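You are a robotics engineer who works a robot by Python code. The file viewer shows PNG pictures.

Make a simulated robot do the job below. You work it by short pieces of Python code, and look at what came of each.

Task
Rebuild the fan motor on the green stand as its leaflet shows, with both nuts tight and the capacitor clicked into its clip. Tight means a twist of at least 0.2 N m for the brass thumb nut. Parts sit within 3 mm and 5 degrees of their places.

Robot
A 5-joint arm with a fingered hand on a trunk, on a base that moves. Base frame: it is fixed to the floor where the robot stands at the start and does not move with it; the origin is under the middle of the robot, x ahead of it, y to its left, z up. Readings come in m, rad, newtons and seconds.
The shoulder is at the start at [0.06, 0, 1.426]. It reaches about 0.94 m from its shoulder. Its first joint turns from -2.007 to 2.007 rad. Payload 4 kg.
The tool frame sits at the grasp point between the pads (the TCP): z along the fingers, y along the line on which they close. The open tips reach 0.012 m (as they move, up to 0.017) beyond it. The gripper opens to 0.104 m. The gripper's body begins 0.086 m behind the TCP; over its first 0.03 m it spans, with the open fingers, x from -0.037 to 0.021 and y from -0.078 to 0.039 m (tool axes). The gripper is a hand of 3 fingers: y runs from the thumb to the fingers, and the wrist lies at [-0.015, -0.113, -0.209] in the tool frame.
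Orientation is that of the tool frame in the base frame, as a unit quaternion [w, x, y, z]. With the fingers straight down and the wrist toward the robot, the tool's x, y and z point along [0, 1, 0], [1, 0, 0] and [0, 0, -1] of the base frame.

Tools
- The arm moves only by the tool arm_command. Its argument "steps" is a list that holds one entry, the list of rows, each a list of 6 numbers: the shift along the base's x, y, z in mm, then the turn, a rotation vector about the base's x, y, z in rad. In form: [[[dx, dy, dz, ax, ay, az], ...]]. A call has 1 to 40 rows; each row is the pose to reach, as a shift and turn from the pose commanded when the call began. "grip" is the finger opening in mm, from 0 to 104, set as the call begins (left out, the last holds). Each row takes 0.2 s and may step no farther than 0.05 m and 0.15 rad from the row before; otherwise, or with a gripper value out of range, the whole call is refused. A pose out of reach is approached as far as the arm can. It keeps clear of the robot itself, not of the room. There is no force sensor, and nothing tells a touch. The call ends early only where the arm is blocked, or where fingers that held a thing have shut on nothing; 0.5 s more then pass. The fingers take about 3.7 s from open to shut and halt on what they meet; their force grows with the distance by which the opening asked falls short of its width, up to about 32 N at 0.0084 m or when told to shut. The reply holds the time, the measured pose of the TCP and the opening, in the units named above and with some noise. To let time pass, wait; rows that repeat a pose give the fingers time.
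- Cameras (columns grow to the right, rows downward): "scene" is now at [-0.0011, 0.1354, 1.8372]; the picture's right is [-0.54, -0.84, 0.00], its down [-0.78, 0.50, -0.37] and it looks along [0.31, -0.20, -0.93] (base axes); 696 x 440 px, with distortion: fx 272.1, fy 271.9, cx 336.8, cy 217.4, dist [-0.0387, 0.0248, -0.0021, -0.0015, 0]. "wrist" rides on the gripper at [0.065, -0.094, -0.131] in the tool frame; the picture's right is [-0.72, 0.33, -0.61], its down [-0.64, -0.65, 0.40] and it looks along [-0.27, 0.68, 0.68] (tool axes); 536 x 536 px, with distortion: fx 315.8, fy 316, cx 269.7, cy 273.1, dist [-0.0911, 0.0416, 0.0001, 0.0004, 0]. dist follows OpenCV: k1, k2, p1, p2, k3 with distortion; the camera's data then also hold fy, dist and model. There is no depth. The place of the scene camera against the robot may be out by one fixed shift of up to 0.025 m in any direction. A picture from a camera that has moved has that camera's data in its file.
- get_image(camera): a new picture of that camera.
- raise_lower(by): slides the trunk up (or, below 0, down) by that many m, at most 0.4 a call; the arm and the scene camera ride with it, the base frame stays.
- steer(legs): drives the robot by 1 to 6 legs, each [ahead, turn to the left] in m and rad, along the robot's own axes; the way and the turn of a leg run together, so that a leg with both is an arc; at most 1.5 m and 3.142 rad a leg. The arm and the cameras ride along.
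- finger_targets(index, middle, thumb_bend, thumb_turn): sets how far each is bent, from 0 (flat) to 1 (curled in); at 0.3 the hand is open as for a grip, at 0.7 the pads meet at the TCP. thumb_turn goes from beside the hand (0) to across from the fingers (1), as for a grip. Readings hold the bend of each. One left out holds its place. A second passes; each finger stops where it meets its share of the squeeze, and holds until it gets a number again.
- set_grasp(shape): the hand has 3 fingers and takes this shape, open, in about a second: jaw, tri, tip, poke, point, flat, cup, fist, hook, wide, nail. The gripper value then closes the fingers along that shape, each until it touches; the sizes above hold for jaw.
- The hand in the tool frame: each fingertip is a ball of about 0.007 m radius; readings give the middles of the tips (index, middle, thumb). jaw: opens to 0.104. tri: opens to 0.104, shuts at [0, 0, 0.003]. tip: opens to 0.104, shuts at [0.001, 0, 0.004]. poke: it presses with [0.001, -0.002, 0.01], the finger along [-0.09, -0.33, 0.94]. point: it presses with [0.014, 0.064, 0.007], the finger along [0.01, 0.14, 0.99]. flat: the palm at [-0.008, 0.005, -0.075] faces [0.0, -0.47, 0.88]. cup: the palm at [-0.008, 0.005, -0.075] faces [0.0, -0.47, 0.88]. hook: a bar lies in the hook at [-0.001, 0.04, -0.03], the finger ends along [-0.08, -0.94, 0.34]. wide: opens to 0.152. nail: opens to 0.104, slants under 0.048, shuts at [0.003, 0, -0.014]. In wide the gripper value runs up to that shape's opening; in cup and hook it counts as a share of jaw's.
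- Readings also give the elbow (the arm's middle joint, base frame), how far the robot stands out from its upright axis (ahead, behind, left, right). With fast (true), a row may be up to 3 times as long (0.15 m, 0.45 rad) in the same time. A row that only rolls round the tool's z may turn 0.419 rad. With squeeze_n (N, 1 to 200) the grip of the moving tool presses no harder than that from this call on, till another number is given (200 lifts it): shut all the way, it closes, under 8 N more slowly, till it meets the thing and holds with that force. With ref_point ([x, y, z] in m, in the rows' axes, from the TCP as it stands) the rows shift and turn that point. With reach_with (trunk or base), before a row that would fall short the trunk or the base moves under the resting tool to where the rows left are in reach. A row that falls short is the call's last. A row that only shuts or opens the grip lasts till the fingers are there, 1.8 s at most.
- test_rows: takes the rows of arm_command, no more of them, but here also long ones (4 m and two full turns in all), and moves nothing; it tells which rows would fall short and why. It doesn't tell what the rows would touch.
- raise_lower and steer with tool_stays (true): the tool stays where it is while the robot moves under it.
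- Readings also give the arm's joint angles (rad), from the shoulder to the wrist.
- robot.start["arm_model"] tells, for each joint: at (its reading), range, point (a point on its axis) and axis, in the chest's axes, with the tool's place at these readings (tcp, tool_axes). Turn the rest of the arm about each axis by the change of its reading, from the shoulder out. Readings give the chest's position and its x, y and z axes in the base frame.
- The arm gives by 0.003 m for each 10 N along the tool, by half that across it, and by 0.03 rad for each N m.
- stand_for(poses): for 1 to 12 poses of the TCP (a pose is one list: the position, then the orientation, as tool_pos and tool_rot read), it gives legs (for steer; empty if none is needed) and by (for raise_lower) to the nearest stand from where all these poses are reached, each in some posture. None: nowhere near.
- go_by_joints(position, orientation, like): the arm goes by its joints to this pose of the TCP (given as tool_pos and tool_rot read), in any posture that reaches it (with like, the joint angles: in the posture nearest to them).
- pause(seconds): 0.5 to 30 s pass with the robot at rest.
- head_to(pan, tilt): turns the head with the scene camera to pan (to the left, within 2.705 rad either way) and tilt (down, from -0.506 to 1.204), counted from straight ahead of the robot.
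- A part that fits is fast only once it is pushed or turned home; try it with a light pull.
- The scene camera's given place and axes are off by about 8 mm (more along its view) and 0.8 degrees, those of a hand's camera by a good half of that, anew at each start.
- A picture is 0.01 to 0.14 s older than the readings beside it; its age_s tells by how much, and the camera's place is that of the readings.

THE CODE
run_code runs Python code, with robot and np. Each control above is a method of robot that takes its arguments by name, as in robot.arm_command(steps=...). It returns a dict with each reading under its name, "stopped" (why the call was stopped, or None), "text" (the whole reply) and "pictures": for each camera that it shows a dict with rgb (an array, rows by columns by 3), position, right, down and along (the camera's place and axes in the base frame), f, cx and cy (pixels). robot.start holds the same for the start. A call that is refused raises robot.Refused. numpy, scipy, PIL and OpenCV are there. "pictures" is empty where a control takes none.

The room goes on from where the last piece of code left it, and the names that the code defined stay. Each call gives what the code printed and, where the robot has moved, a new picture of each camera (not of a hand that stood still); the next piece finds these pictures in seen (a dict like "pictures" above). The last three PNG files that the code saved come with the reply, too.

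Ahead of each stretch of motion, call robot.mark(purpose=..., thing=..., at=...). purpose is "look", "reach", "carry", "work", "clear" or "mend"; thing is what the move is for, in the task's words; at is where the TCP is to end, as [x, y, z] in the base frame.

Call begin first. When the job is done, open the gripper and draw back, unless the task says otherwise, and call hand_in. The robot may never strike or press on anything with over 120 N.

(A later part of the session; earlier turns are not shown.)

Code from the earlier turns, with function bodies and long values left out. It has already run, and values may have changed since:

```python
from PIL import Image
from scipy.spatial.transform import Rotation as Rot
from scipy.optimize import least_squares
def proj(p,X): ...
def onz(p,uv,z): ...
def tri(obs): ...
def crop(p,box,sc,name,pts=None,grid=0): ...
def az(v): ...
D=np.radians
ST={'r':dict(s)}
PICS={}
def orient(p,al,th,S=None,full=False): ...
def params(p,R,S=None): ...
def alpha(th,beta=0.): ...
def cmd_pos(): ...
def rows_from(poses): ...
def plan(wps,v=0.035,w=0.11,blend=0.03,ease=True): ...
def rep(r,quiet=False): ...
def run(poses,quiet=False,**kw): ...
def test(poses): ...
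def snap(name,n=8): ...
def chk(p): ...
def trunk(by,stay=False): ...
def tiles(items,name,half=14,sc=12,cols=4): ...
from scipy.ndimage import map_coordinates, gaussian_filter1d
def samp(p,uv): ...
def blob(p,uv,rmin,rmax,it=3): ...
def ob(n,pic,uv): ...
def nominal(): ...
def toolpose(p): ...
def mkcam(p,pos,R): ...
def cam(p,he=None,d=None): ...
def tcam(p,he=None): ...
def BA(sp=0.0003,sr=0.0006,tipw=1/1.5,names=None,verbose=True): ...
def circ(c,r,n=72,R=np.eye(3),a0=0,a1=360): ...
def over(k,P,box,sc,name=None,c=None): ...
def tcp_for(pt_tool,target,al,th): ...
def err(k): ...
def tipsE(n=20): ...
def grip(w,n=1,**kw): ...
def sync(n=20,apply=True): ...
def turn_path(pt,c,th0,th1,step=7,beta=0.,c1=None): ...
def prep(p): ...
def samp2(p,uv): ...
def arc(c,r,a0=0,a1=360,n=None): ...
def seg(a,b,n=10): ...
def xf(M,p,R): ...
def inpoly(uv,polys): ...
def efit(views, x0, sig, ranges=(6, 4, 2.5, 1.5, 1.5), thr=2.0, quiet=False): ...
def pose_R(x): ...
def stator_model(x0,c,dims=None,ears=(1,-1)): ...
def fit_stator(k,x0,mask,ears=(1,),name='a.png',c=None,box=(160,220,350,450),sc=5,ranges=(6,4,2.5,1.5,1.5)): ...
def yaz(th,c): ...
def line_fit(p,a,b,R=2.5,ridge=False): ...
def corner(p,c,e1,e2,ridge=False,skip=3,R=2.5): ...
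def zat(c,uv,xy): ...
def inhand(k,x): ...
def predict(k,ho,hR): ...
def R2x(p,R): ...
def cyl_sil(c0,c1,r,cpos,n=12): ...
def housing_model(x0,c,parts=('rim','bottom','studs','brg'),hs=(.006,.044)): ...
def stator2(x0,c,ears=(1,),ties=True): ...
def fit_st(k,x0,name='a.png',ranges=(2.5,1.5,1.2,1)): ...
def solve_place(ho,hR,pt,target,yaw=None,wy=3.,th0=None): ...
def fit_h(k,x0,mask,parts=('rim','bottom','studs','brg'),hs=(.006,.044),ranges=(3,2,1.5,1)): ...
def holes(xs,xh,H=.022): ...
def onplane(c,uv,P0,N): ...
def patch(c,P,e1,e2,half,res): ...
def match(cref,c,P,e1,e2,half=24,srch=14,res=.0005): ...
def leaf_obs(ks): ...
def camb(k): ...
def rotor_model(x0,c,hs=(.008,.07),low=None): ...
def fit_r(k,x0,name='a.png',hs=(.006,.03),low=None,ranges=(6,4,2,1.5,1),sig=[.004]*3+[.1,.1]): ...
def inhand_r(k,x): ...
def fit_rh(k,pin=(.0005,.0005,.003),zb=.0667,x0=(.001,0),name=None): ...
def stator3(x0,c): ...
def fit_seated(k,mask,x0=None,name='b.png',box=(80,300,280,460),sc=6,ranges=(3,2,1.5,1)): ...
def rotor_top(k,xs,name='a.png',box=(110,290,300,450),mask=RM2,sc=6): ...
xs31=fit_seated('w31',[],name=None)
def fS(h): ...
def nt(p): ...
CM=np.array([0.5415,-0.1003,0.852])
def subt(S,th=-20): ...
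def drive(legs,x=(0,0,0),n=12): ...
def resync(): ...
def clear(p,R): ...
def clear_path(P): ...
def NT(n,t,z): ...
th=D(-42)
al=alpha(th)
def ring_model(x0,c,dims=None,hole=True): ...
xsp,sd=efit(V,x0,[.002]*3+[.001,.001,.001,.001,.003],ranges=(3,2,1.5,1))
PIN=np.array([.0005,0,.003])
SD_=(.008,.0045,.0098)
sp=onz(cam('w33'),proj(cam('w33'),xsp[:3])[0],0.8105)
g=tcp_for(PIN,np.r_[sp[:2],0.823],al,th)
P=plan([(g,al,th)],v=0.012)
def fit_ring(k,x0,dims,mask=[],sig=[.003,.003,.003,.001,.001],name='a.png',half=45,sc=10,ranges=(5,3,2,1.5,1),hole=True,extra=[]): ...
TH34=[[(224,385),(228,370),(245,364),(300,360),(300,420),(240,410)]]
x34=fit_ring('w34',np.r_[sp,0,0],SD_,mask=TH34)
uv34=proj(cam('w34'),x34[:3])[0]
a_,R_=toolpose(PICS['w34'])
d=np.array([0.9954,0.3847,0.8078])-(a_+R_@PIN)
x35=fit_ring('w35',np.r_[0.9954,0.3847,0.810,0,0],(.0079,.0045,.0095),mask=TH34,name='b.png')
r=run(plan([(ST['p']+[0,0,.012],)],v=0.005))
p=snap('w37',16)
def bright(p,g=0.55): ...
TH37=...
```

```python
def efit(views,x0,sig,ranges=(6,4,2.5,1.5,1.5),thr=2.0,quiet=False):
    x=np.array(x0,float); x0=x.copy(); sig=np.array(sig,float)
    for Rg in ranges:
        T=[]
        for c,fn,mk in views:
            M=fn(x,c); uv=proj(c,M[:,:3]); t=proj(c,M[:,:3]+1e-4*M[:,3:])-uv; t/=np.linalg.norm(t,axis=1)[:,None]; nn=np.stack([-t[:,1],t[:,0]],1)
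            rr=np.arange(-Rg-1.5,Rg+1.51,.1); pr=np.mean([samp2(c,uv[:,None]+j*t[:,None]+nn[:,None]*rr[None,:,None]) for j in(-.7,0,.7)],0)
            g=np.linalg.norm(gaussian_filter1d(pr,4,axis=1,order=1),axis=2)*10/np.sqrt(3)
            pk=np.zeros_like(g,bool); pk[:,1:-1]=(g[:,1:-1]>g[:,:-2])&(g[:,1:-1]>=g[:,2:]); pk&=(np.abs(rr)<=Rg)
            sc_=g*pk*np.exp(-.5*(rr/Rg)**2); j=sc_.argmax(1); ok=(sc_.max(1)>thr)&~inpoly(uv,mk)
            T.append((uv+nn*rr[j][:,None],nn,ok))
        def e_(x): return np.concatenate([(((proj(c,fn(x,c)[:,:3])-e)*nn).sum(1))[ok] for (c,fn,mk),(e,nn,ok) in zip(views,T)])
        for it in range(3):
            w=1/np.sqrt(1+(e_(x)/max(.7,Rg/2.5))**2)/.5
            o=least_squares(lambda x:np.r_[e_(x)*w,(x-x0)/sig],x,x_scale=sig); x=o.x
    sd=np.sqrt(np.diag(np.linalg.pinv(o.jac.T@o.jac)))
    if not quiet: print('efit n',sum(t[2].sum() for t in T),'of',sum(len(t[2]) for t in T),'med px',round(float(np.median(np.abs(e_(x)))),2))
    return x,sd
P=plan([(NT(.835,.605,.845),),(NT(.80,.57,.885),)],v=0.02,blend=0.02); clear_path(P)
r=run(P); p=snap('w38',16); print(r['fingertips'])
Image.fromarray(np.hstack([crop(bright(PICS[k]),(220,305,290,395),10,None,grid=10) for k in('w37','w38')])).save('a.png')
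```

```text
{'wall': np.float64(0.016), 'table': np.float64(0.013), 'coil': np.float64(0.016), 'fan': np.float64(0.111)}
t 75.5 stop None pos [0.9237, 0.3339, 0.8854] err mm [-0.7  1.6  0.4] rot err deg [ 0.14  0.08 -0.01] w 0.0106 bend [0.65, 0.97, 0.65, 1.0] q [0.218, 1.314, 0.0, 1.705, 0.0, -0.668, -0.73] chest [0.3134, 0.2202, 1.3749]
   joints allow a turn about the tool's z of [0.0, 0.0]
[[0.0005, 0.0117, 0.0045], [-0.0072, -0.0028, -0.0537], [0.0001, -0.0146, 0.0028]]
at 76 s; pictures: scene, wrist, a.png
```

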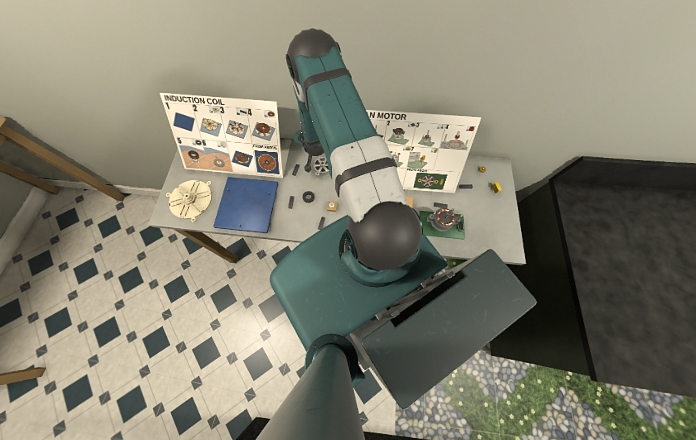

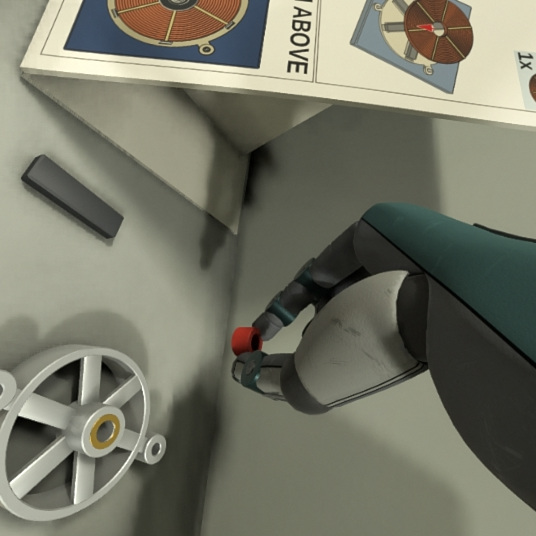

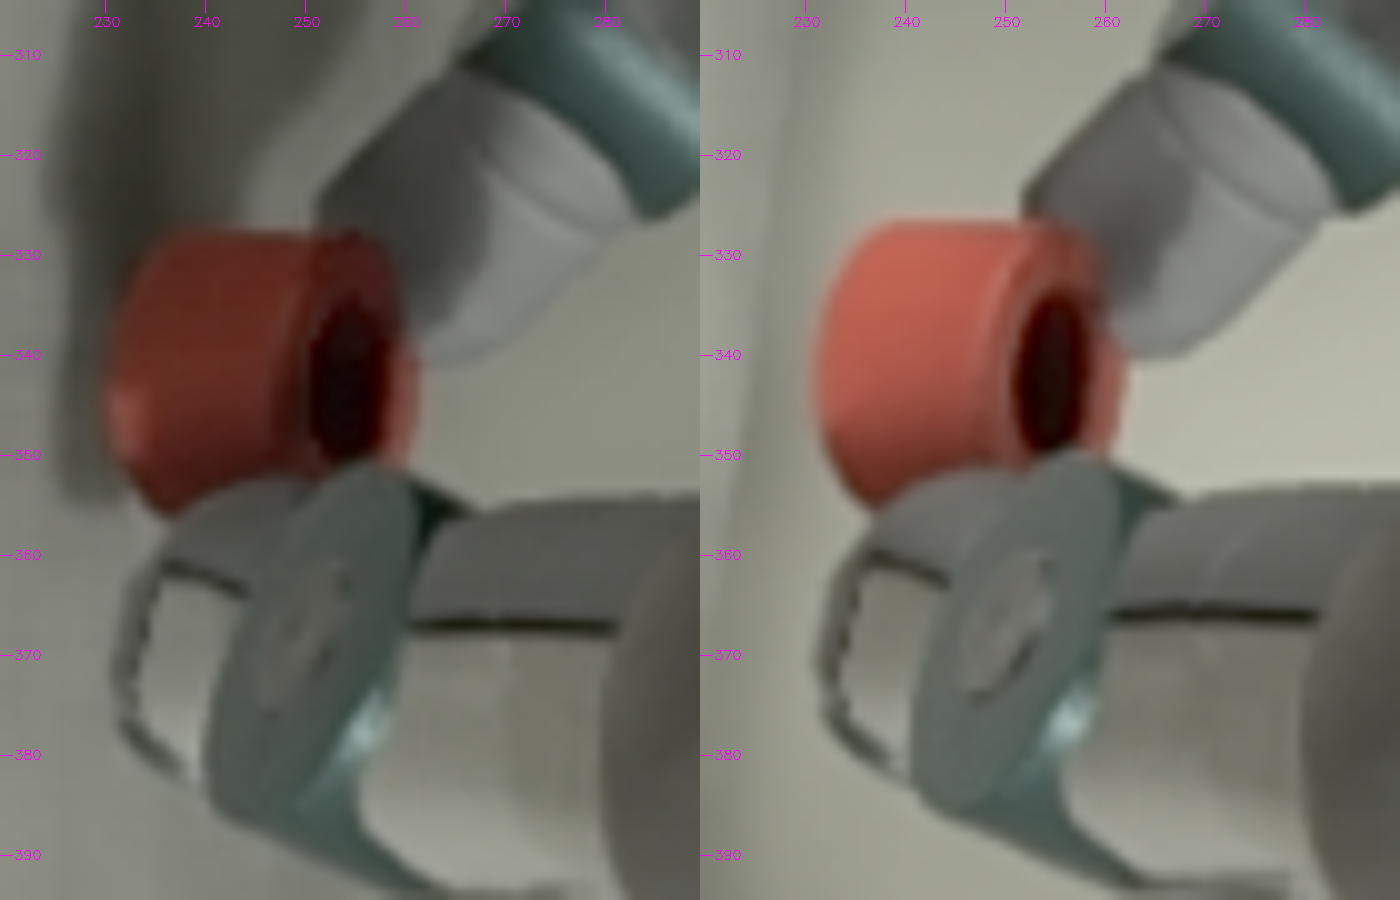

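```python
x38=fit_ring('w38',np.r_[toolpose(PICS['w38'])[0]+toolpose(PICS['w38'])[1]@[.0025,-.0012,.002],0,0],(.0079,.0045,.0095),mask=TH37,sig=[.001,.001,.001,.1,.1],name='b.png',ranges=(3,2,1.5,1))
so,sR=inhand_r('w38',x38); al,th,_=params(ST['p'],ST['R'])
g=tcp_for(so,[CM[0],CM[1],0.982],al,th)
P=plan([(NT(.69,.50,.965),),(NT(.66,.27,.99),),(g,)],v=0.035,blend=0.06); clear_path(P); t=robot.test_rows(steps=[rows_from(P)]); print(t['text'][:300])
if 'would fall short' not in t:
    r=run(P); p=snap('w39'); err('w39'); print(r['fingertips']); crop(p,(60,220,360,480),4,'a.png',grid=20)
```

```text
efit n 52 of 84 med px 0.15
w38 [0.9214 0.3348 0.885 ] [0.1 0.8] sd [0.6 0.1 0.4] in tool mm [ 2.8 -1.6  1.5]
{'wall': np.float64(0.068), 'table': np.float64(0.075), 'coil': np.float64(0.045), 'fan': np.float64(0.069)}
every row is in reach
fingertips at the last pose, as now bent (base frame): [[0.552, -0.109, 0.98], [0.548, -0.085, 1.036], [0.529, -0.097, 0.982]]
t 80.6 stop None pos [0.5428, -0.1018, 0.9851] err mm [0.8 0.8 0.5] rot err deg [-0.13 -0.27  0.17] w 0.0087 bend [0.65, 0.97, 0.66, 1.0] q [1.478, 1.005, 0.0, 2.421, 0.0, -1.08, -0.728] chest [0.3131, 0.22, 1.3749]
   joints allow a turn about the tool's z of [0.0, 0.0]
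w39 true-cmd mm [0.72 1.   0.29] deg [-0.05 -0.31  0.01]
[[0.0011, 0.0117, 0.0044], [-0.0089, -0.0025, -0.0542], [0.0001, -0.0146, 0.0028]]
at 81 s; pictures: scene, wrist, b.png, a.png
```

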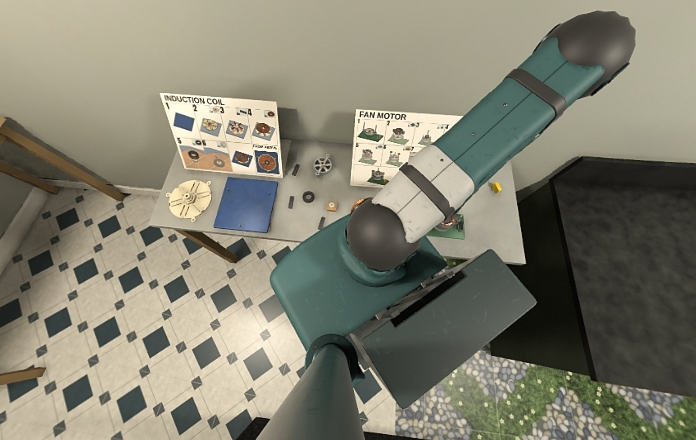

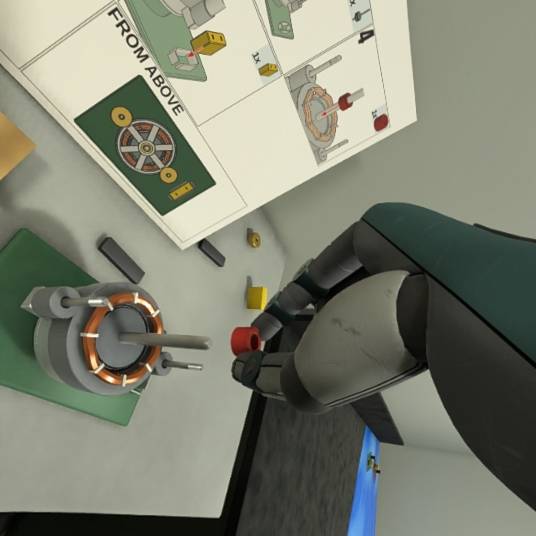

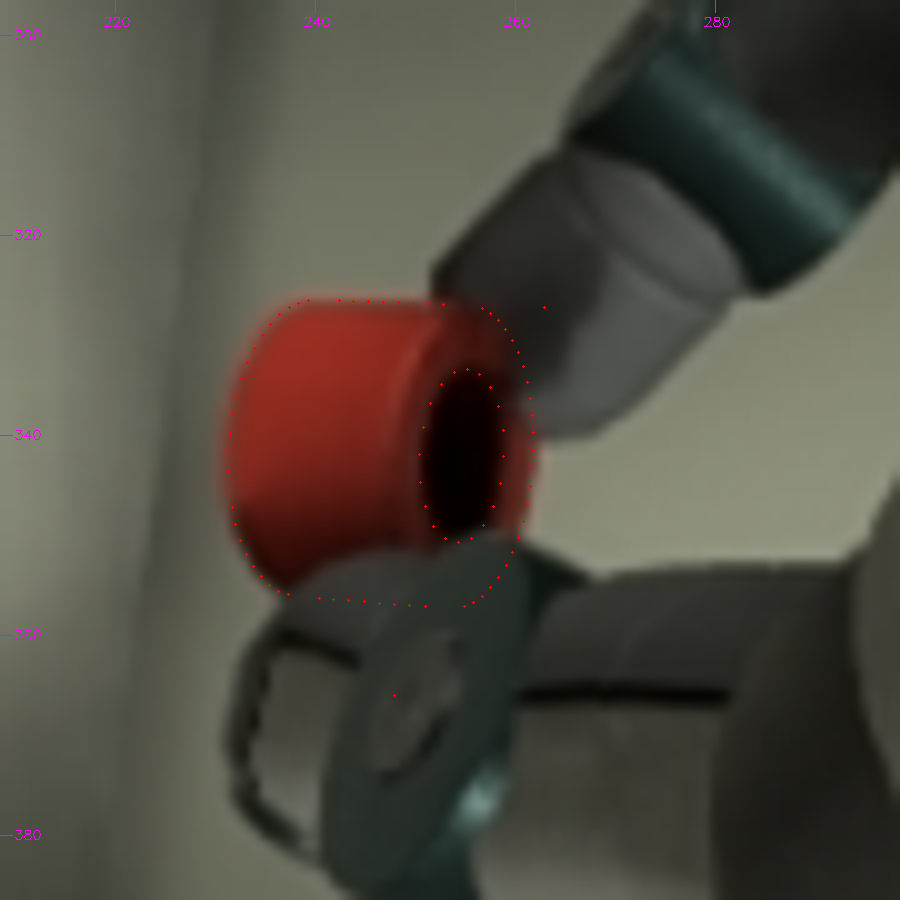

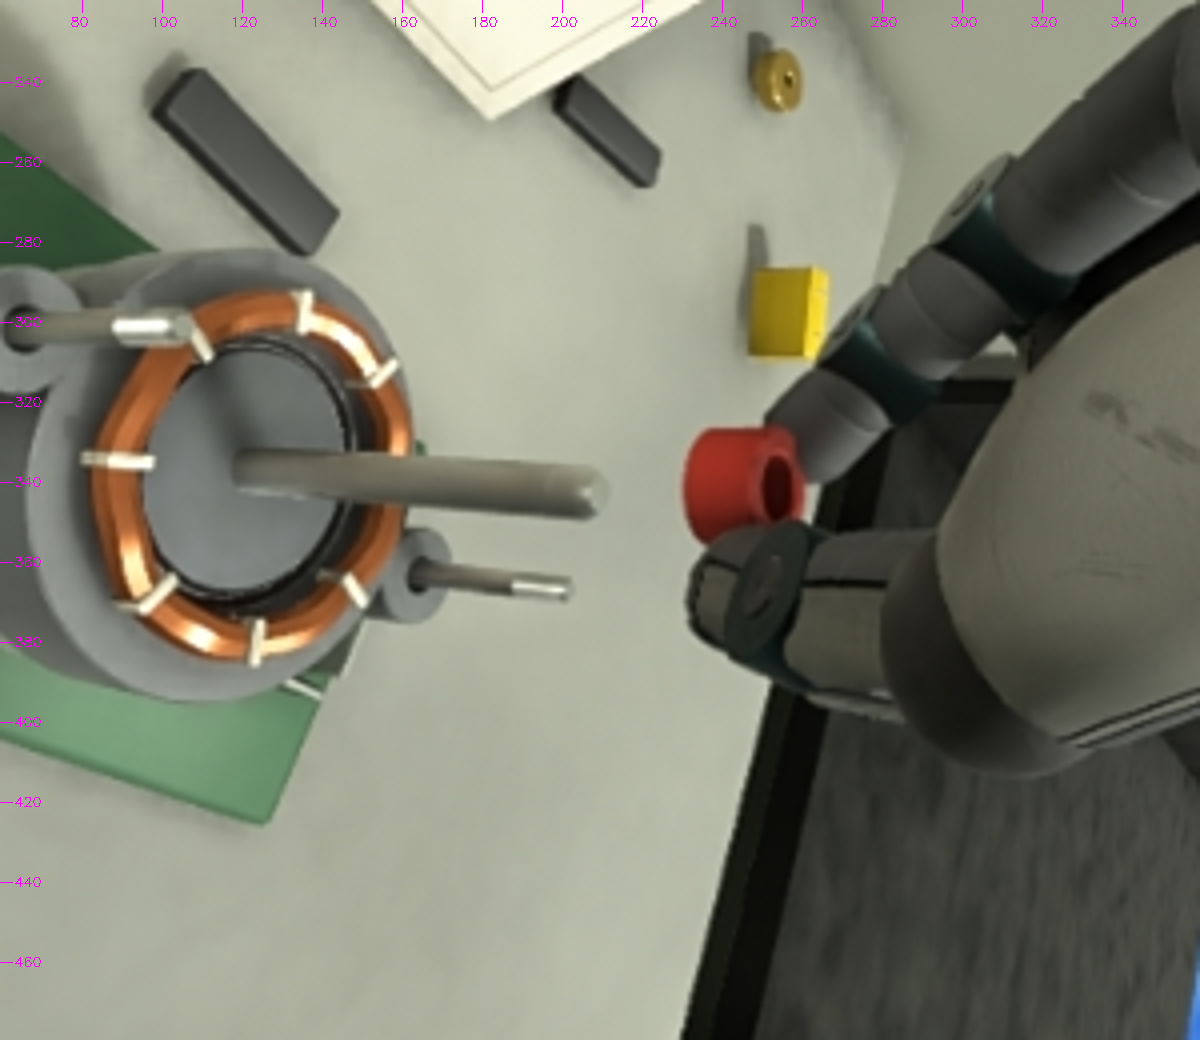

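```python
def shaft_model(c,x0,rt=.0025,ch=.003,r=.004,hs=(.012,.06)):
    a=az(c['position']-x0[:3])
    def fn(x,c_):
        rt_,ch_=(rt,ch) if len(x)<6 else x[5:7]; R=Rot.from_rotvec([x[3],x[4],0]).as_matrix(); cl=R.T@(c_['position']-x[:3])
        return xf(np.vstack([arc([0,0,0],rt_,a+130,a+230,10),cyl_sil([0,0,-hs[1]],[0,0,-.004],r,cl,30)]),x[:3],R)
    return fn
x0=np.r_[0.6433,0.006,0.9315,0,0,.0025,.003]
V=[(camb(k),shaft_model(camb(k),x0),[]) for k in('w9','w14','w16')]
xt,sd=efit(V,x0,[.002]*3+[.01,.01,.001,.001],ranges=(3,2,1.5,1)); print(xt,sd)
xs39=fit_seated('w39',[[(116,330),(212,335),(212,352),(116,345)]],name=None)
for k,xs_ in(('w31',xs31),('w39',xs39)):
    c=cam(k); x0=np.r_[xs_[:3]+[0,0,xt[2]-.854],0,0]; fn=shaft_model(c,x0,rt=xt[5]); x,sd=efit([(c,fn,[])],x0,[.004,.004,.0002,.03,.03],ranges=(5,3,2,1.5,1)); print(k,'tip',x[:3],'rel mm',((x[:3]-xs_[:3])*1000).round(1),np.degrees(x[3:]).round(1))
xt39=x
a_,R_=toolpose(PICS['w39']); x39=fit_ring('w39',np.r_[a_+R_@[.0026,-.0012,.002],0,0],(.0079,.0045,.0095),mask=TH37,sig=[.0007,.0007,.0007,.1,.1],name='b.png',ranges=(3,2,1.5,1),half=70,sc=7,extra=[fn(x,c)[:,:3]])
```

```text
efit n 206 of 210 med px 0.28
[0.6432 0.006  0.9311 0.0017 0.0009 0.0025 0.003 ] [0.0001 0.0001 0.0001 0.0018 0.0041 0.0002 0.001 ]
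efit n 274 of 314 med px 0.24
stator [ 0.5404 -0.1005  0.8745] [ 0.08  0.1  74.47]
efit n 69 of 70 med px 0.18
w31 tip [ 0.5411 -0.0995  0.9527] rel mm [ 0.2  0.1 77.1] [-0.   0.2]
efit n 70 of 70 med px 0.19
w39 tip [ 0.5406 -0.1006  0.9516] rel mm [ 0.2 -0.  77.1] [0.2 0. ]
efit n 58 of 84 med px 0.19
w39 [ 0.5425 -0.0992  0.9818] [2.4 2.4] sd [0.1 0.5 0.3] in tool mm [ 3.2 -1.5  1.8]
at 81 s; pictures: b.png
```

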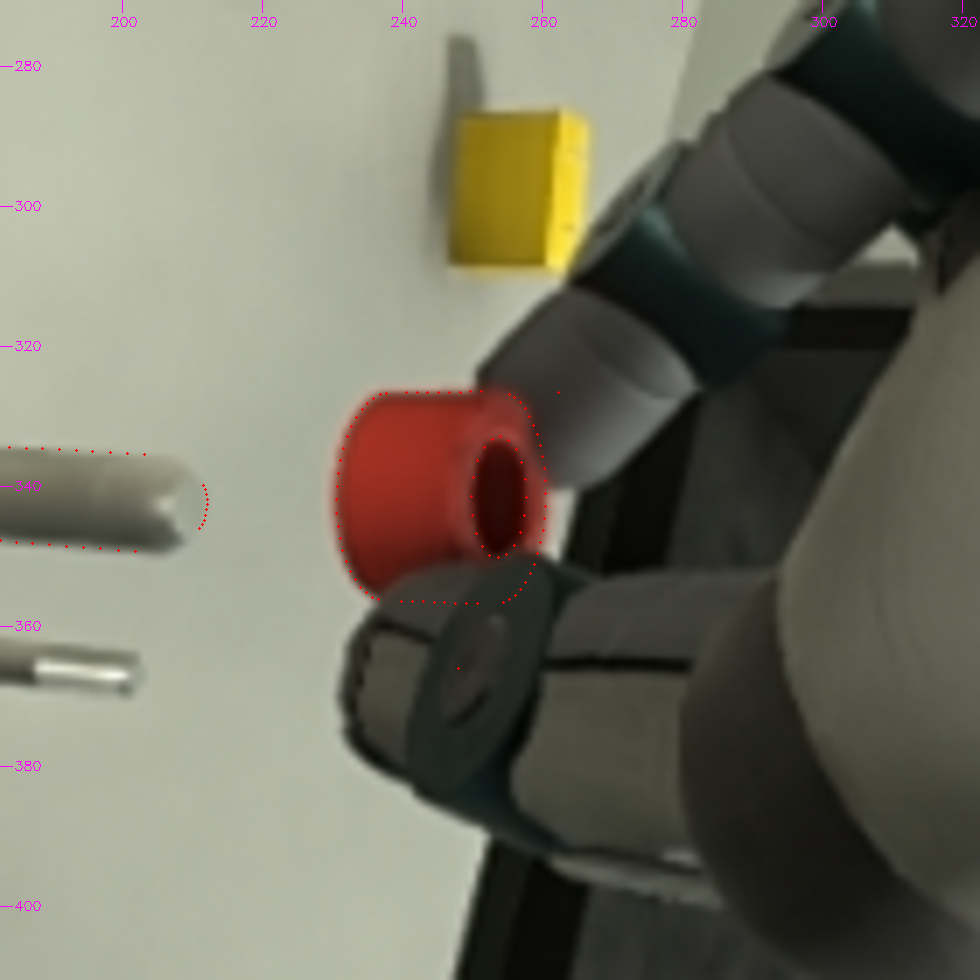

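```python
so,sR=inhand_r('w39',x39); bt=so-sR[:,2]*.0098+np.array([-.36,.53,.76])*.0006; e_=a_-ST['p']; al,th,_=params(ST['p'],ST['R']); al+=D(1.5)
g=tcp_for(bt,xt39[:3]+[0,0,.0022],al,th)-e_
r=run(plan([(g,al,th)],v=0.01)); p=snap('w40'); err('w40'); print(r['fingertips'])
def check_sp(k):
    global so
    xs=fit_seated(k,[[(130,328),(270,322),(300,420),(232,380),(228,355),(130,348)]],name=None)
    a_,R_=toolpose(PICS[k]); x=fit_ring(k,np.r_[a_+R_@so,0,0],(.0079,.0045,.0095),mask=TH37,sig=[.0007,.0007,.0007,.1,.1],name='b.png',ranges=(3,2,1.5,1),half=70,sc=7,extra=[circ(xs[:3]+[0.0002,0,.0771],.0025,16)])
    b=x[:3]-Rot.from_rotvec([x[3],x[4],0]).as_matrix()[:,2]*.0098; print('bottom - tip mm',((b-xs[:3]-[0.0002,0,.0771])*1000).round(1)); return x,xs
x40,xs40=check_sp('w40')
```

```text
t 81.6 stop None pos [0.5406, -0.1042, 0.9667] err mm [ 0.2 -0.6 -0.1] rot err deg [-0.17  0.03  0.1 ] w 0.0087 bend [0.65, 0.97, 0.66, 1.0] q [1.485, 1.082, 0.0, 2.384, 0.0, -1.147, -0.735] chest [0.3133, 0.2198, 1.3749]
   joints allow a turn about the tool's z of [0.0, 0.0]
w40 true-cmd mm [-0.15 -0.21  0.82] deg [-0.04  0.11  0.09]
[[0.0011, 0.0117, 0.0044], [-0.0089, -0.0025, -0.0542], [0.0001, -0.0146, 0.0028]]
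efit n 247 of 314 med px 0.21
stator [ 0.5405 -0.1004  0.8747] [ 0.05  0.19 74.56]
efit n 58 of 84 med px 0.2
w40 [ 0.5399 -0.1011  0.9646] [1.6 2.2] sd [0.1 0.5 0.3] in tool mm [ 3.3 -1.6  1.5]
bottom - tip mm [-1.2 -0.5  3. ]
at 82 s; pictures: scene, wrist, b.png
```

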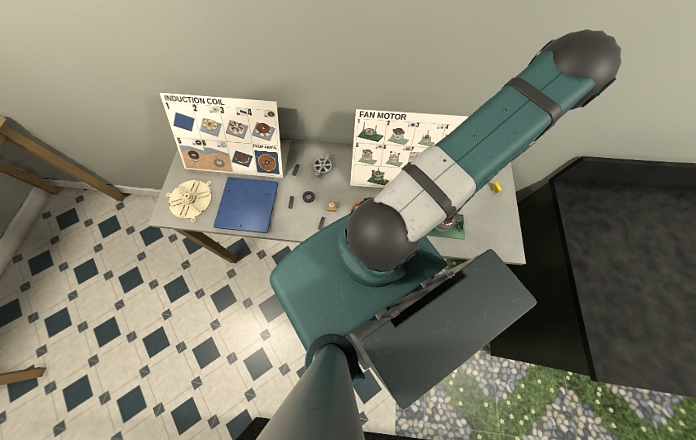

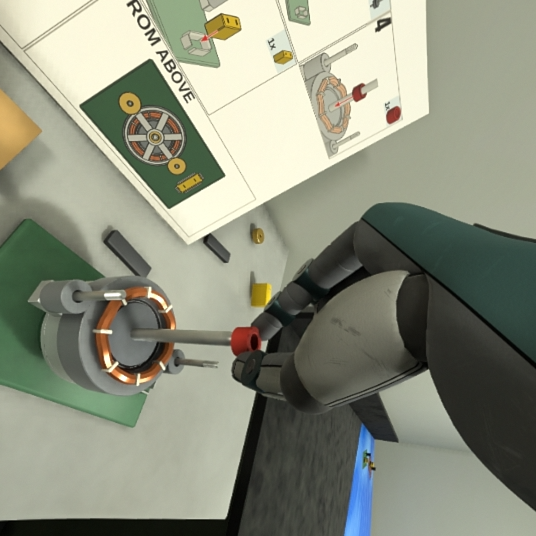

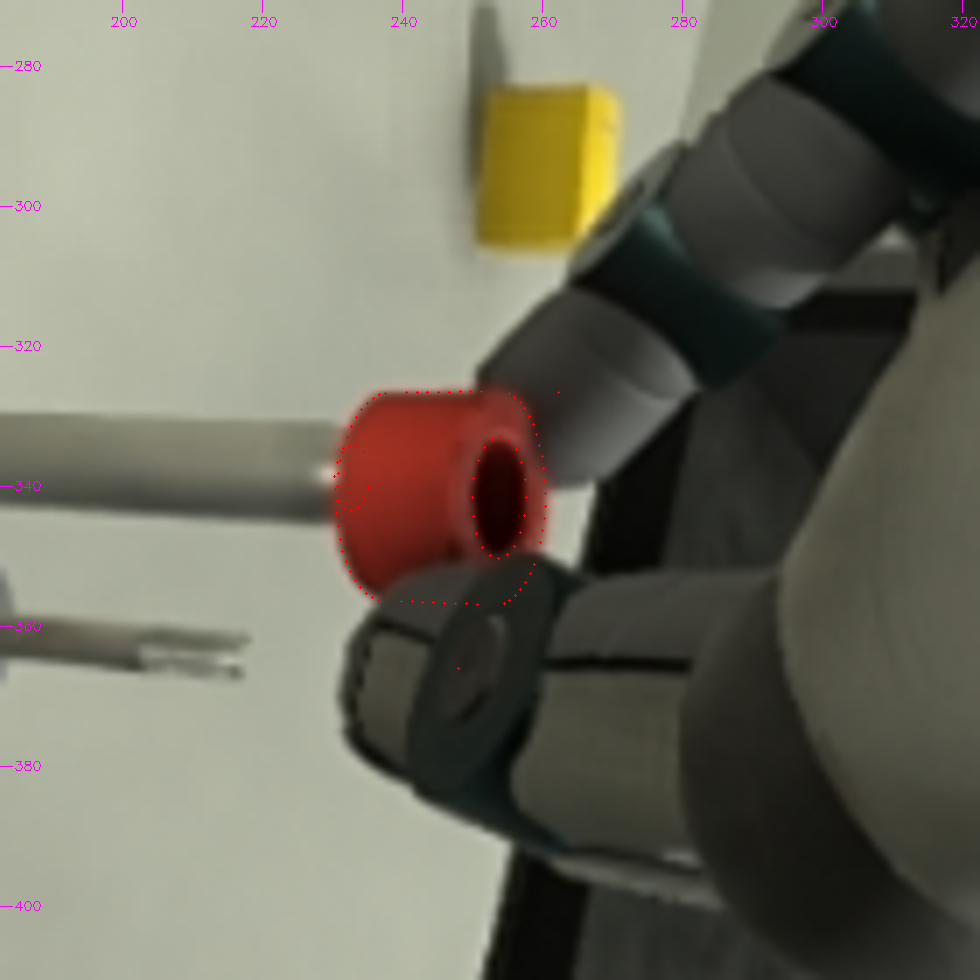

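```python
r=run(plan([(ST['p']+[.0014,.0007,-.002],)],v=0.002)); p=snap('w41'); err('w41'); x41,xs41=check_sp('w41')
```

```text
t 82.2 stop None pos [0.542, -0.1038, 0.9635] err mm [ 0.2 -0.9 -1.3] rot err deg [-0.19 -0.11  0.  ] w 0.0087 bend [0.65, 0.97, 0.66, 1.0] q [1.484, 1.091, 0.0, 2.377, 0.0, -1.147, -0.733] chest [0.3133, 0.2201, 1.3749]
   joints allow a turn about the tool's z of [0.0, 0.0]
w41 true-cmd mm [ 0.23 -1.39  0.82] deg [-0.05 -0.06 -0.05]
efit n 258 of 314 med px 0.27
stator [ 0.5412 -0.1007  0.8749] [ 0.06  0.16 74.71]
efit n 58 of 84 med px 0.2
w41 [ 0.5417 -0.1016  0.9626] [1.4 2.1] sd [0.1 0.5 0.3] in tool mm [ 3.3 -1.7  1.5]
bottom - tip mm [-0.1 -0.7  0.8]
at 82 s; pictures: scene, wrist, b.png
```

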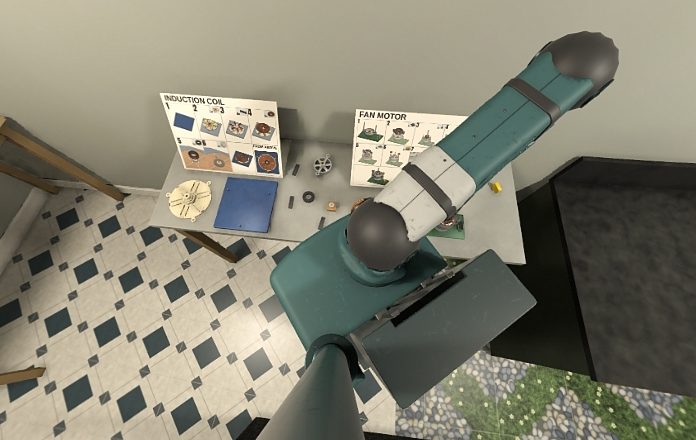

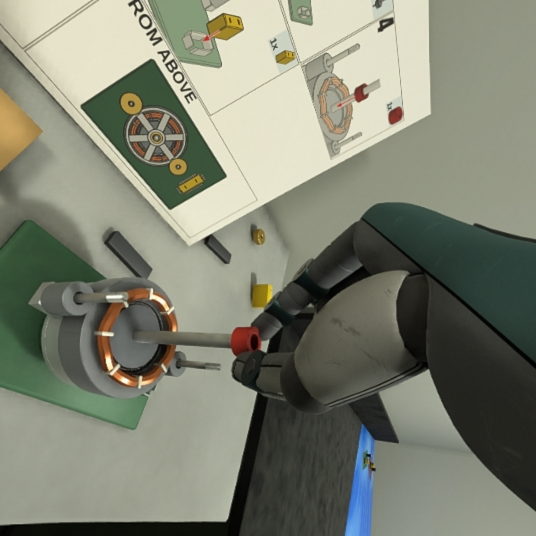

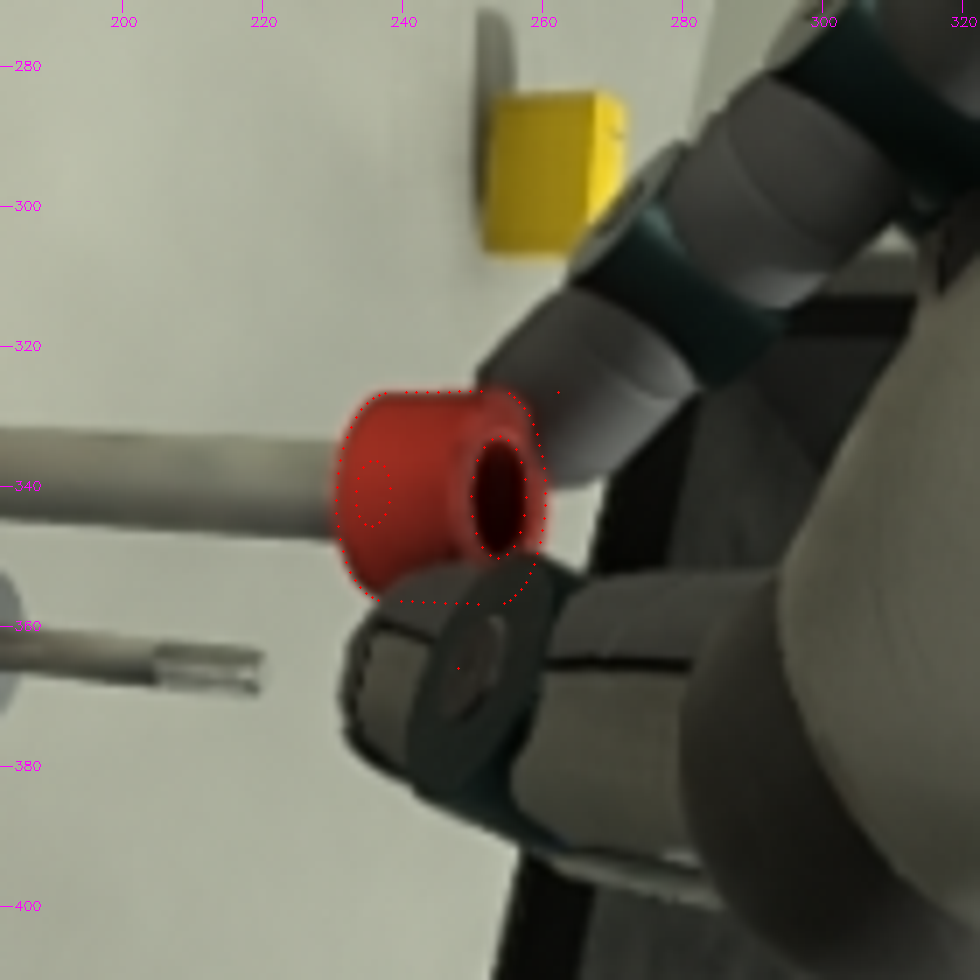

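```python
p0=ST['p'].copy()
r=run(plan([(p0+[.0001,.0008,-.0008],),(p0+[.0001,.0008,-.006],)],v=0.002,blend=.0005)); p=snap('w42'); err('w42'); print(r['fingertips']); x42,xs42=check_sp('w42')
```

```text
t 83.6 stop None pos [0.5411, -0.1034, 0.9582] err mm [-0.8 -1.3 -0.6] rot err deg [-0.11 -0.19  0.05] w 0.0087 bend [0.65, 0.97, 0.66, 1.0] q [1.482, 1.11, 0.0, 2.367, 0.0, -1.157, -0.731] chest [0.3132, 0.22, 1.3749]
   joints allow a turn about the tool's z of [0.0, 0.0]
w42 true-cmd mm [ 0.64 -0.85  0.15] deg [ 0.07 -0.18  0.04]
[[0.0011, 0.0117, 0.0044], [-0.0089, -0.0025, -0.0542], [0.0001, -0.0146, 0.0028]]
efit n 255 of 314 med px 0.22
stator [ 0.5413 -0.1     0.8741] [ 0.14  0.14 74.66]
efit n 58 of 84 med px 0.19
w42 [ 0.5422 -0.1003  0.9559] [1.4 2.2] sd [0.1 0.5 0.3] in tool mm [ 3.3 -1.7  1.5]
bottom - tip mm [ 0.3 -0.  -5. ]
at 84 s; pictures: scene, wrist, b.png
```

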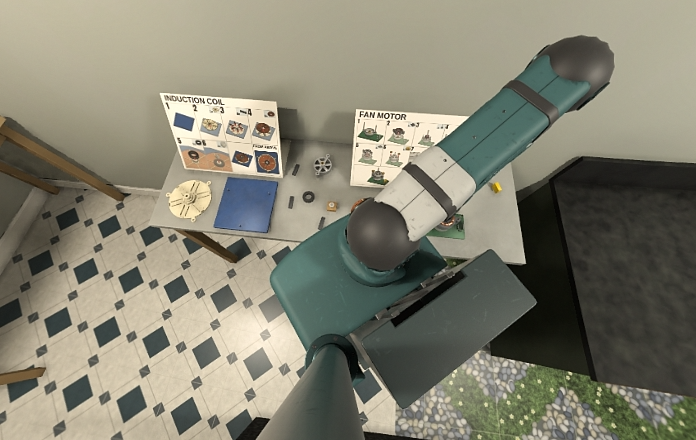

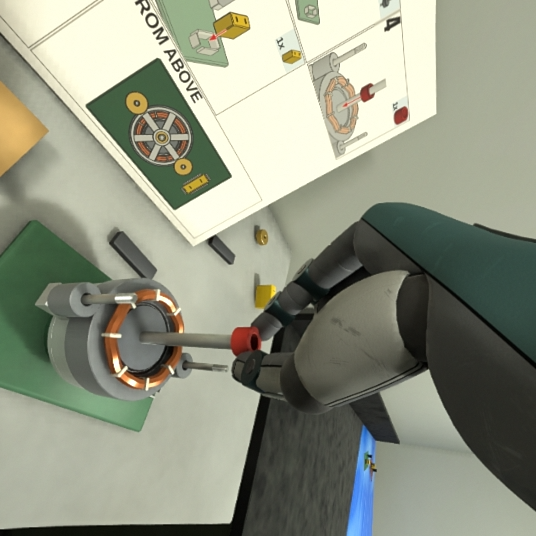

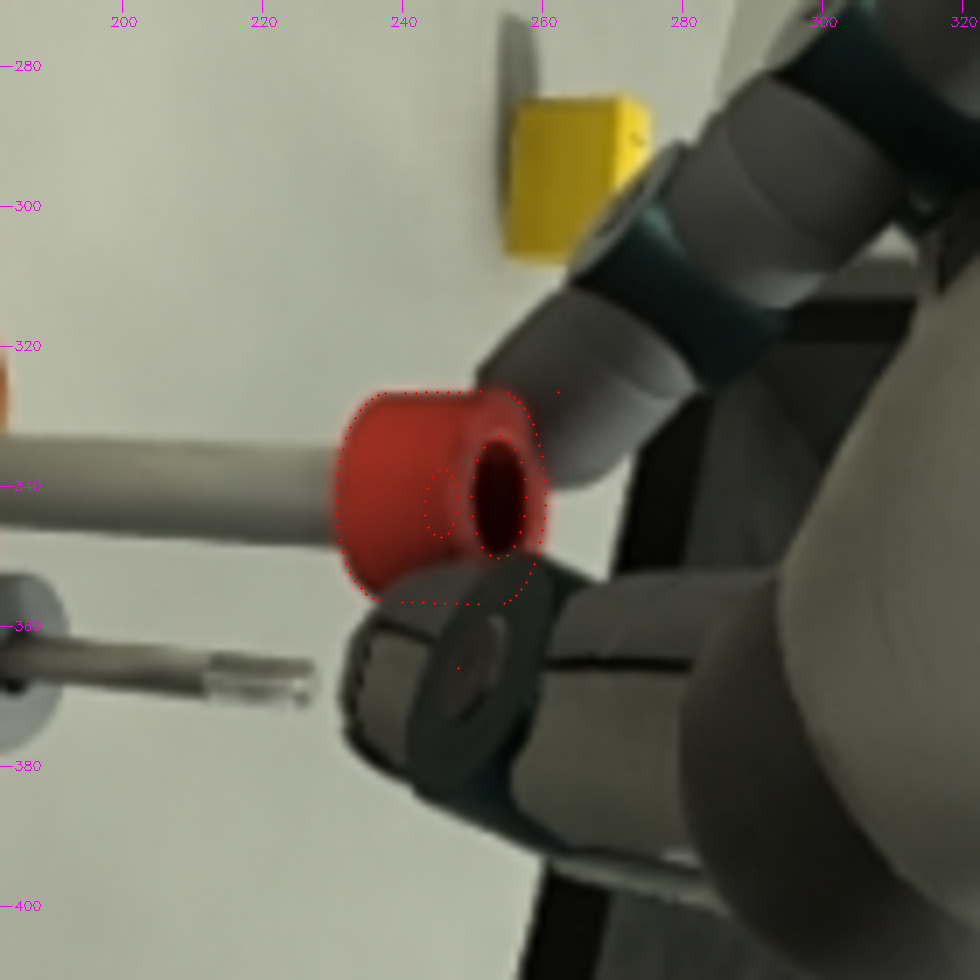

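```python
r=run(plan([(ST['p']+[-.0002,0,-.006],)],v=0.004),quiet=True)
r=robot.finger_targets(middle=0.35); rep(r); print(r['fingertips'])
p=snap('w43'); err('w43'); x43,xs43=check_sp('w43'); print(cmd_pos(),ST['p'])
```

```text
t 85.5 stop None pos [0.5414, -0.1017, 0.9534] err mm [-0.3  0.4  0.6] rot err deg [-0.11 -0.19  0.07] w 0.0104 bend [0.65, 0.93, 0.66, 1.0] q [1.482, 1.129, 0.0, 2.354, 0.0, -1.164, -0.731] chest [0.3133, 0.22, 1.3749]
[[0.0011, 0.0117, 0.0044], [-0.0098, -0.0032, -0.0462], [0.0012, -0.0145, 0.0037]]
w43 true-cmd mm [ 2.07 -0.11  1.07] deg [-0.02 -0.11  0.  ]
efit n 253 of 314 med px 0.2
stator [ 0.5426 -0.1     0.8749] [ 0.08  0.17 74.58]
efit n 55 of 84 med px 0.16
w43 [ 0.5434 -0.0995  0.9506] [-1.3 -0.2] sd [0.1 0.5 0.3] in tool mm [ 3.5 -1.7  1.8]
bottom - tip mm [  0.7   0.3 -11.2]
[ 0.5416 -0.1023  0.9529] [ 0.5417 -0.1021  0.9528]
at 86 s; pictures: scene, wrist, b.png
```

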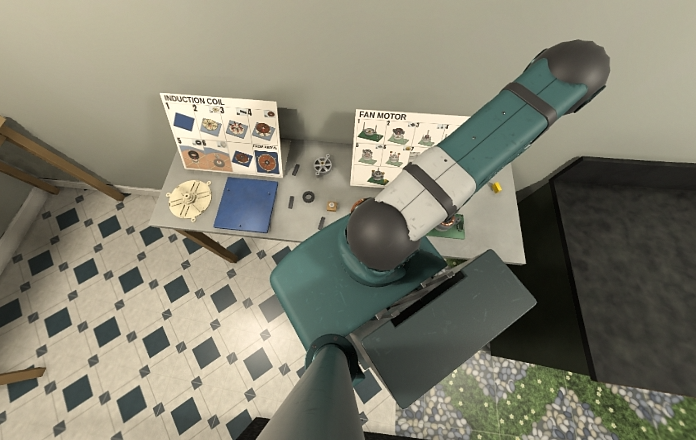

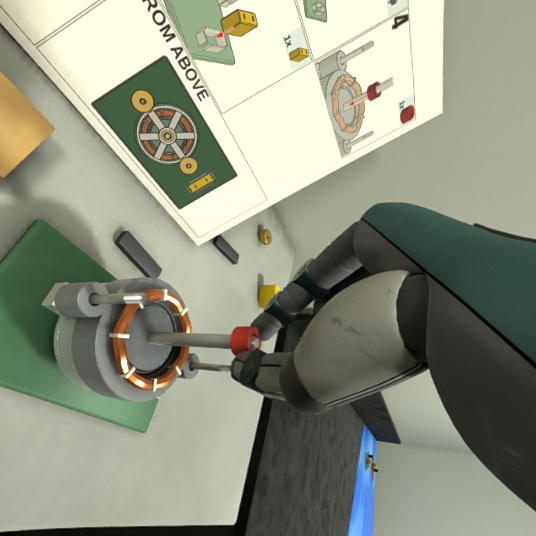

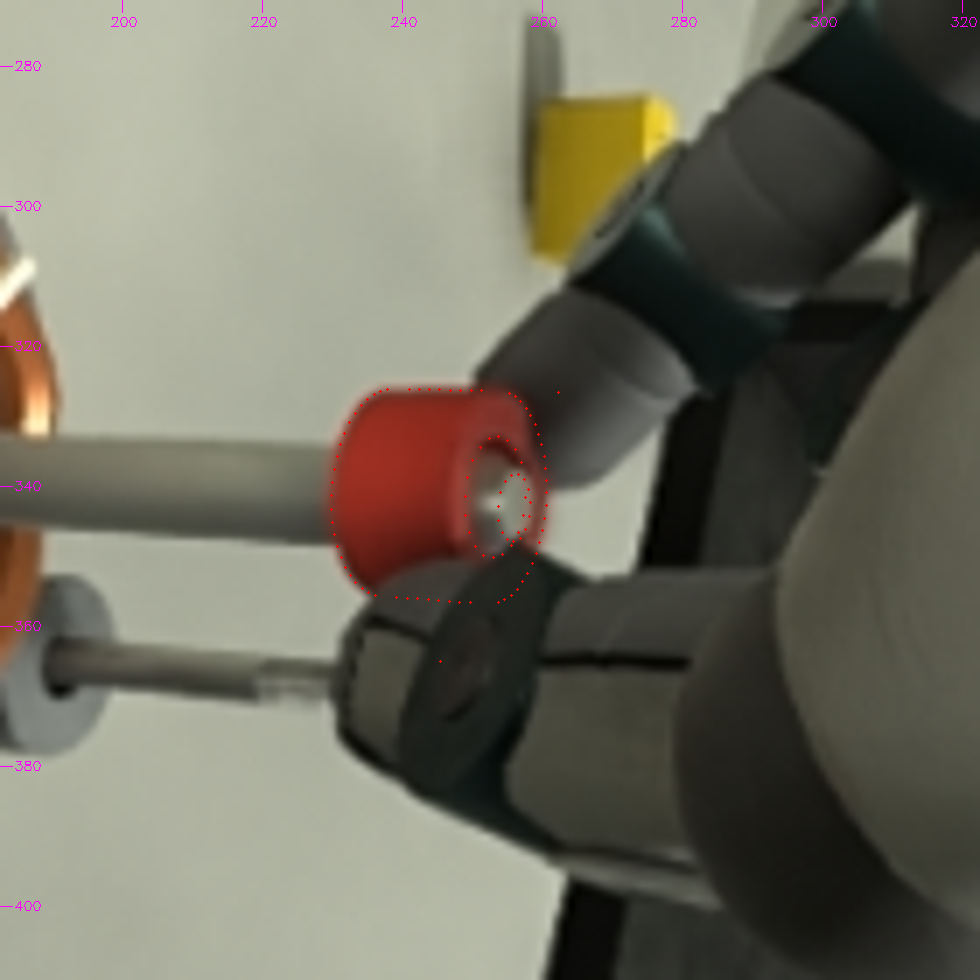

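```python
print(r['text'])
r=robot.finger_targets(middle=1.0); rep(r); print(r['fingertips'])
r=run(plan([(ST['p']+[-.0004,0,-.03],)],v=0.008)); print(r['fingertips'])
p=snap('w44'); err('w44'); crop(p,(100,230,380,450),5,'a.png',grid=20);
```

```text
t: 85.5
tool_pos: [0.5414, -0.1017, 0.9534]
tool_rot: [0.138, 0.838, 0.484, -0.212]
width: 0.0104
shape: fingers
bend: [0.65, 0.93, 0.66, 1.0]
fingertips: [[0.0011, 0.0117, 0.0044], [-0.0098, -0.0032, -0.0462], [0.0012, -0.0145, 0.0037]]
joint angles: [1.482, 1.129, 0.0, 2.354, 0.0, -1.164, -0.731]
elbow: [0.5223, -0.0408, 1.4844]
trunk travel left (down, up): [-0.888, 0.102]
robot x, y, heading: [0.3161, 0.2216, 0.401]
stands out: [0.286, 0.286, 0.326, 0.423]
chest position: [0.3133, 0.22, 1.3749]
chest axes: [[0.9206, 0.3905, 0.0], [-0.3905, 0.9206, 0.0001], [0.0, -0.0001, 1.0]]
head pan, tilt: [-0.567, 1.19]
t 86.4 stop None pos [0.5414, -0.1017, 0.9534] err mm [-0.3  0.4  0.6] rot err deg [-0.11 -0.19  0.07] w 0.0103 bend [0.65, 0.95, 0.66, 1.0] q [1.482, 1.129, 0.0, 2.354, 0.0, -1.164, -0.731] chest [0.3133, 0.22, 1.3749]
[[0.0011, 0.0117, 0.0044], [-0.0092, -0.0034, -0.0508], [0.0012, -0.0145, 0.0037]]
t 87.9 stop None pos [0.5403, -0.1022, 0.922] err mm [-1.  -0.1 -0.8] rot err deg [-0.19 -0.11  0.01] w 0.0105 bend [0.65, 0.96, 0.66, 1.0] q [1.484, 1.232, 0.0, 2.283, 0.0, -1.196, -0.733] chest [0.3133, 0.2202, 1.375]
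   joints allow a turn about the tool's z of [0.0, 0.0]
[[0.0011, 0.0117, 0.0044], [-0.0098, -0.0035, -0.0516], [0.0012, -0.0145, 0.0037]]
w44 true-cmd mm [-1.12  0.44  0.27] deg [-0.11 -0.04 -0.02]
at 88 s; pictures: scene, wrist, a.png
```

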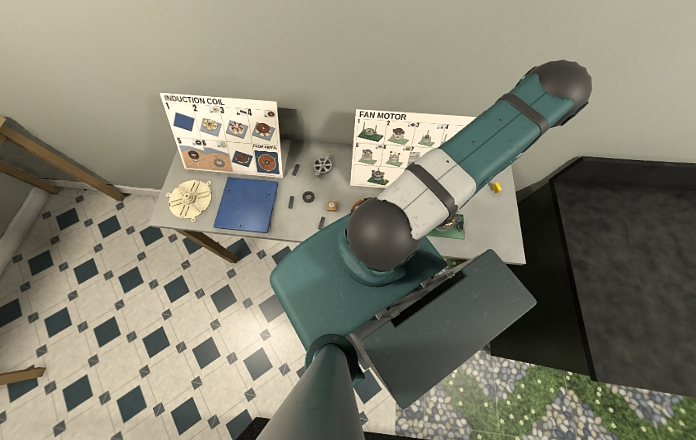

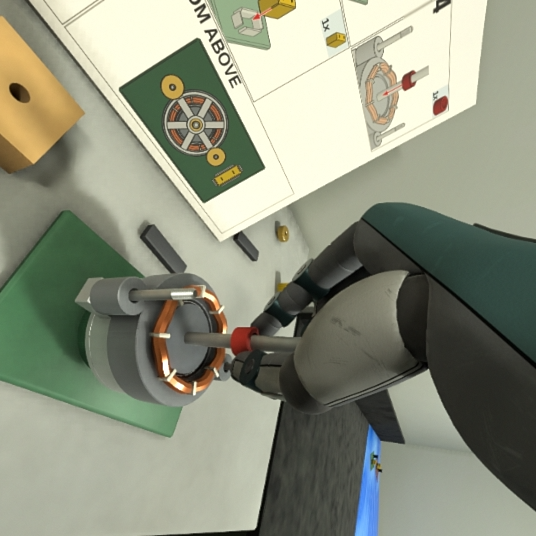

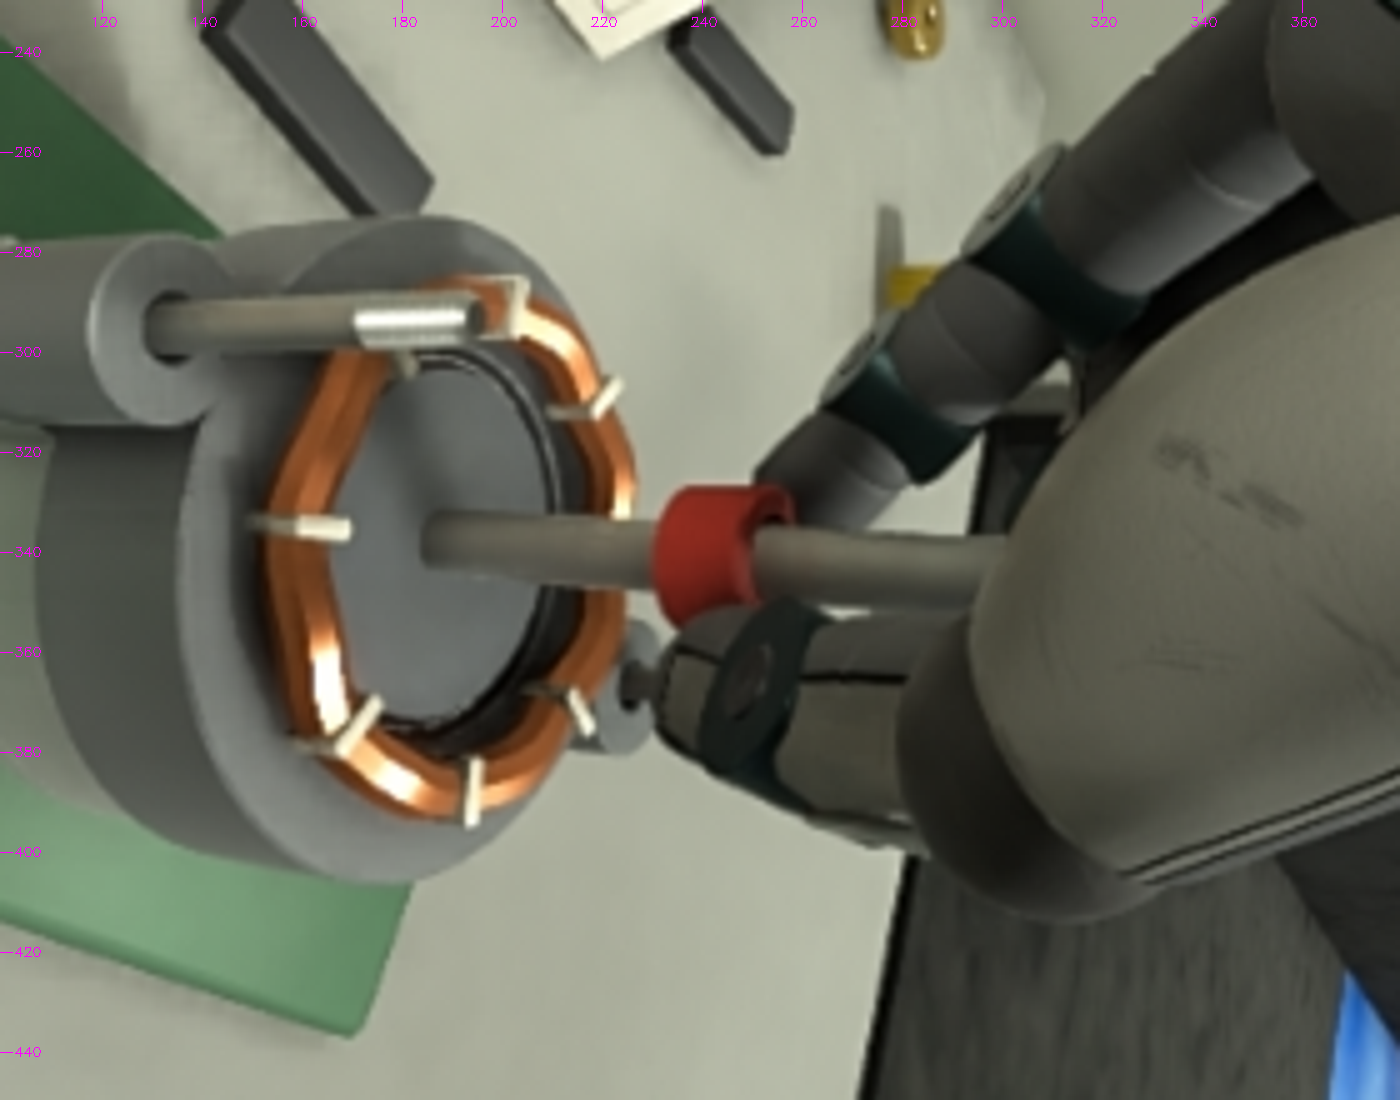

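```python
r=run(plan([(ST['p']+[0.0003,0,-.010],)],v=0.004),grip=0,squeeze_n=8); print(r['fingertips'])
p=snap('w45'); err('w45'); crop(p,(100,230,380,450),5,'a.png',grid=20);
```

```text
t 89.0 stop None pos [0.5399, -0.1022, 0.9132] err mm [-1.7 -0.1  0.4] rot err deg [-0.23  0.03  0.11] w 0.0068 bend [0.66, 1.0, 0.67, 1.0] q [1.484, 1.258, 0.0, 2.262, 0.0, -1.199, -0.737] chest [0.3132, 0.2201, 1.3749]
   joints allow a turn about the tool's z of [0.0, 0.0]
[[0.0007, 0.0101, 0.0033], [-0.0086, -0.0017, -0.0587], [-0.0004, -0.0138, 0.0029]]
w45 true-cmd mm [-0.57 -0.74  1.84] deg [-0.12  0.11  0.04]
at 89 s; pictures: scene, wrist, a.png
```

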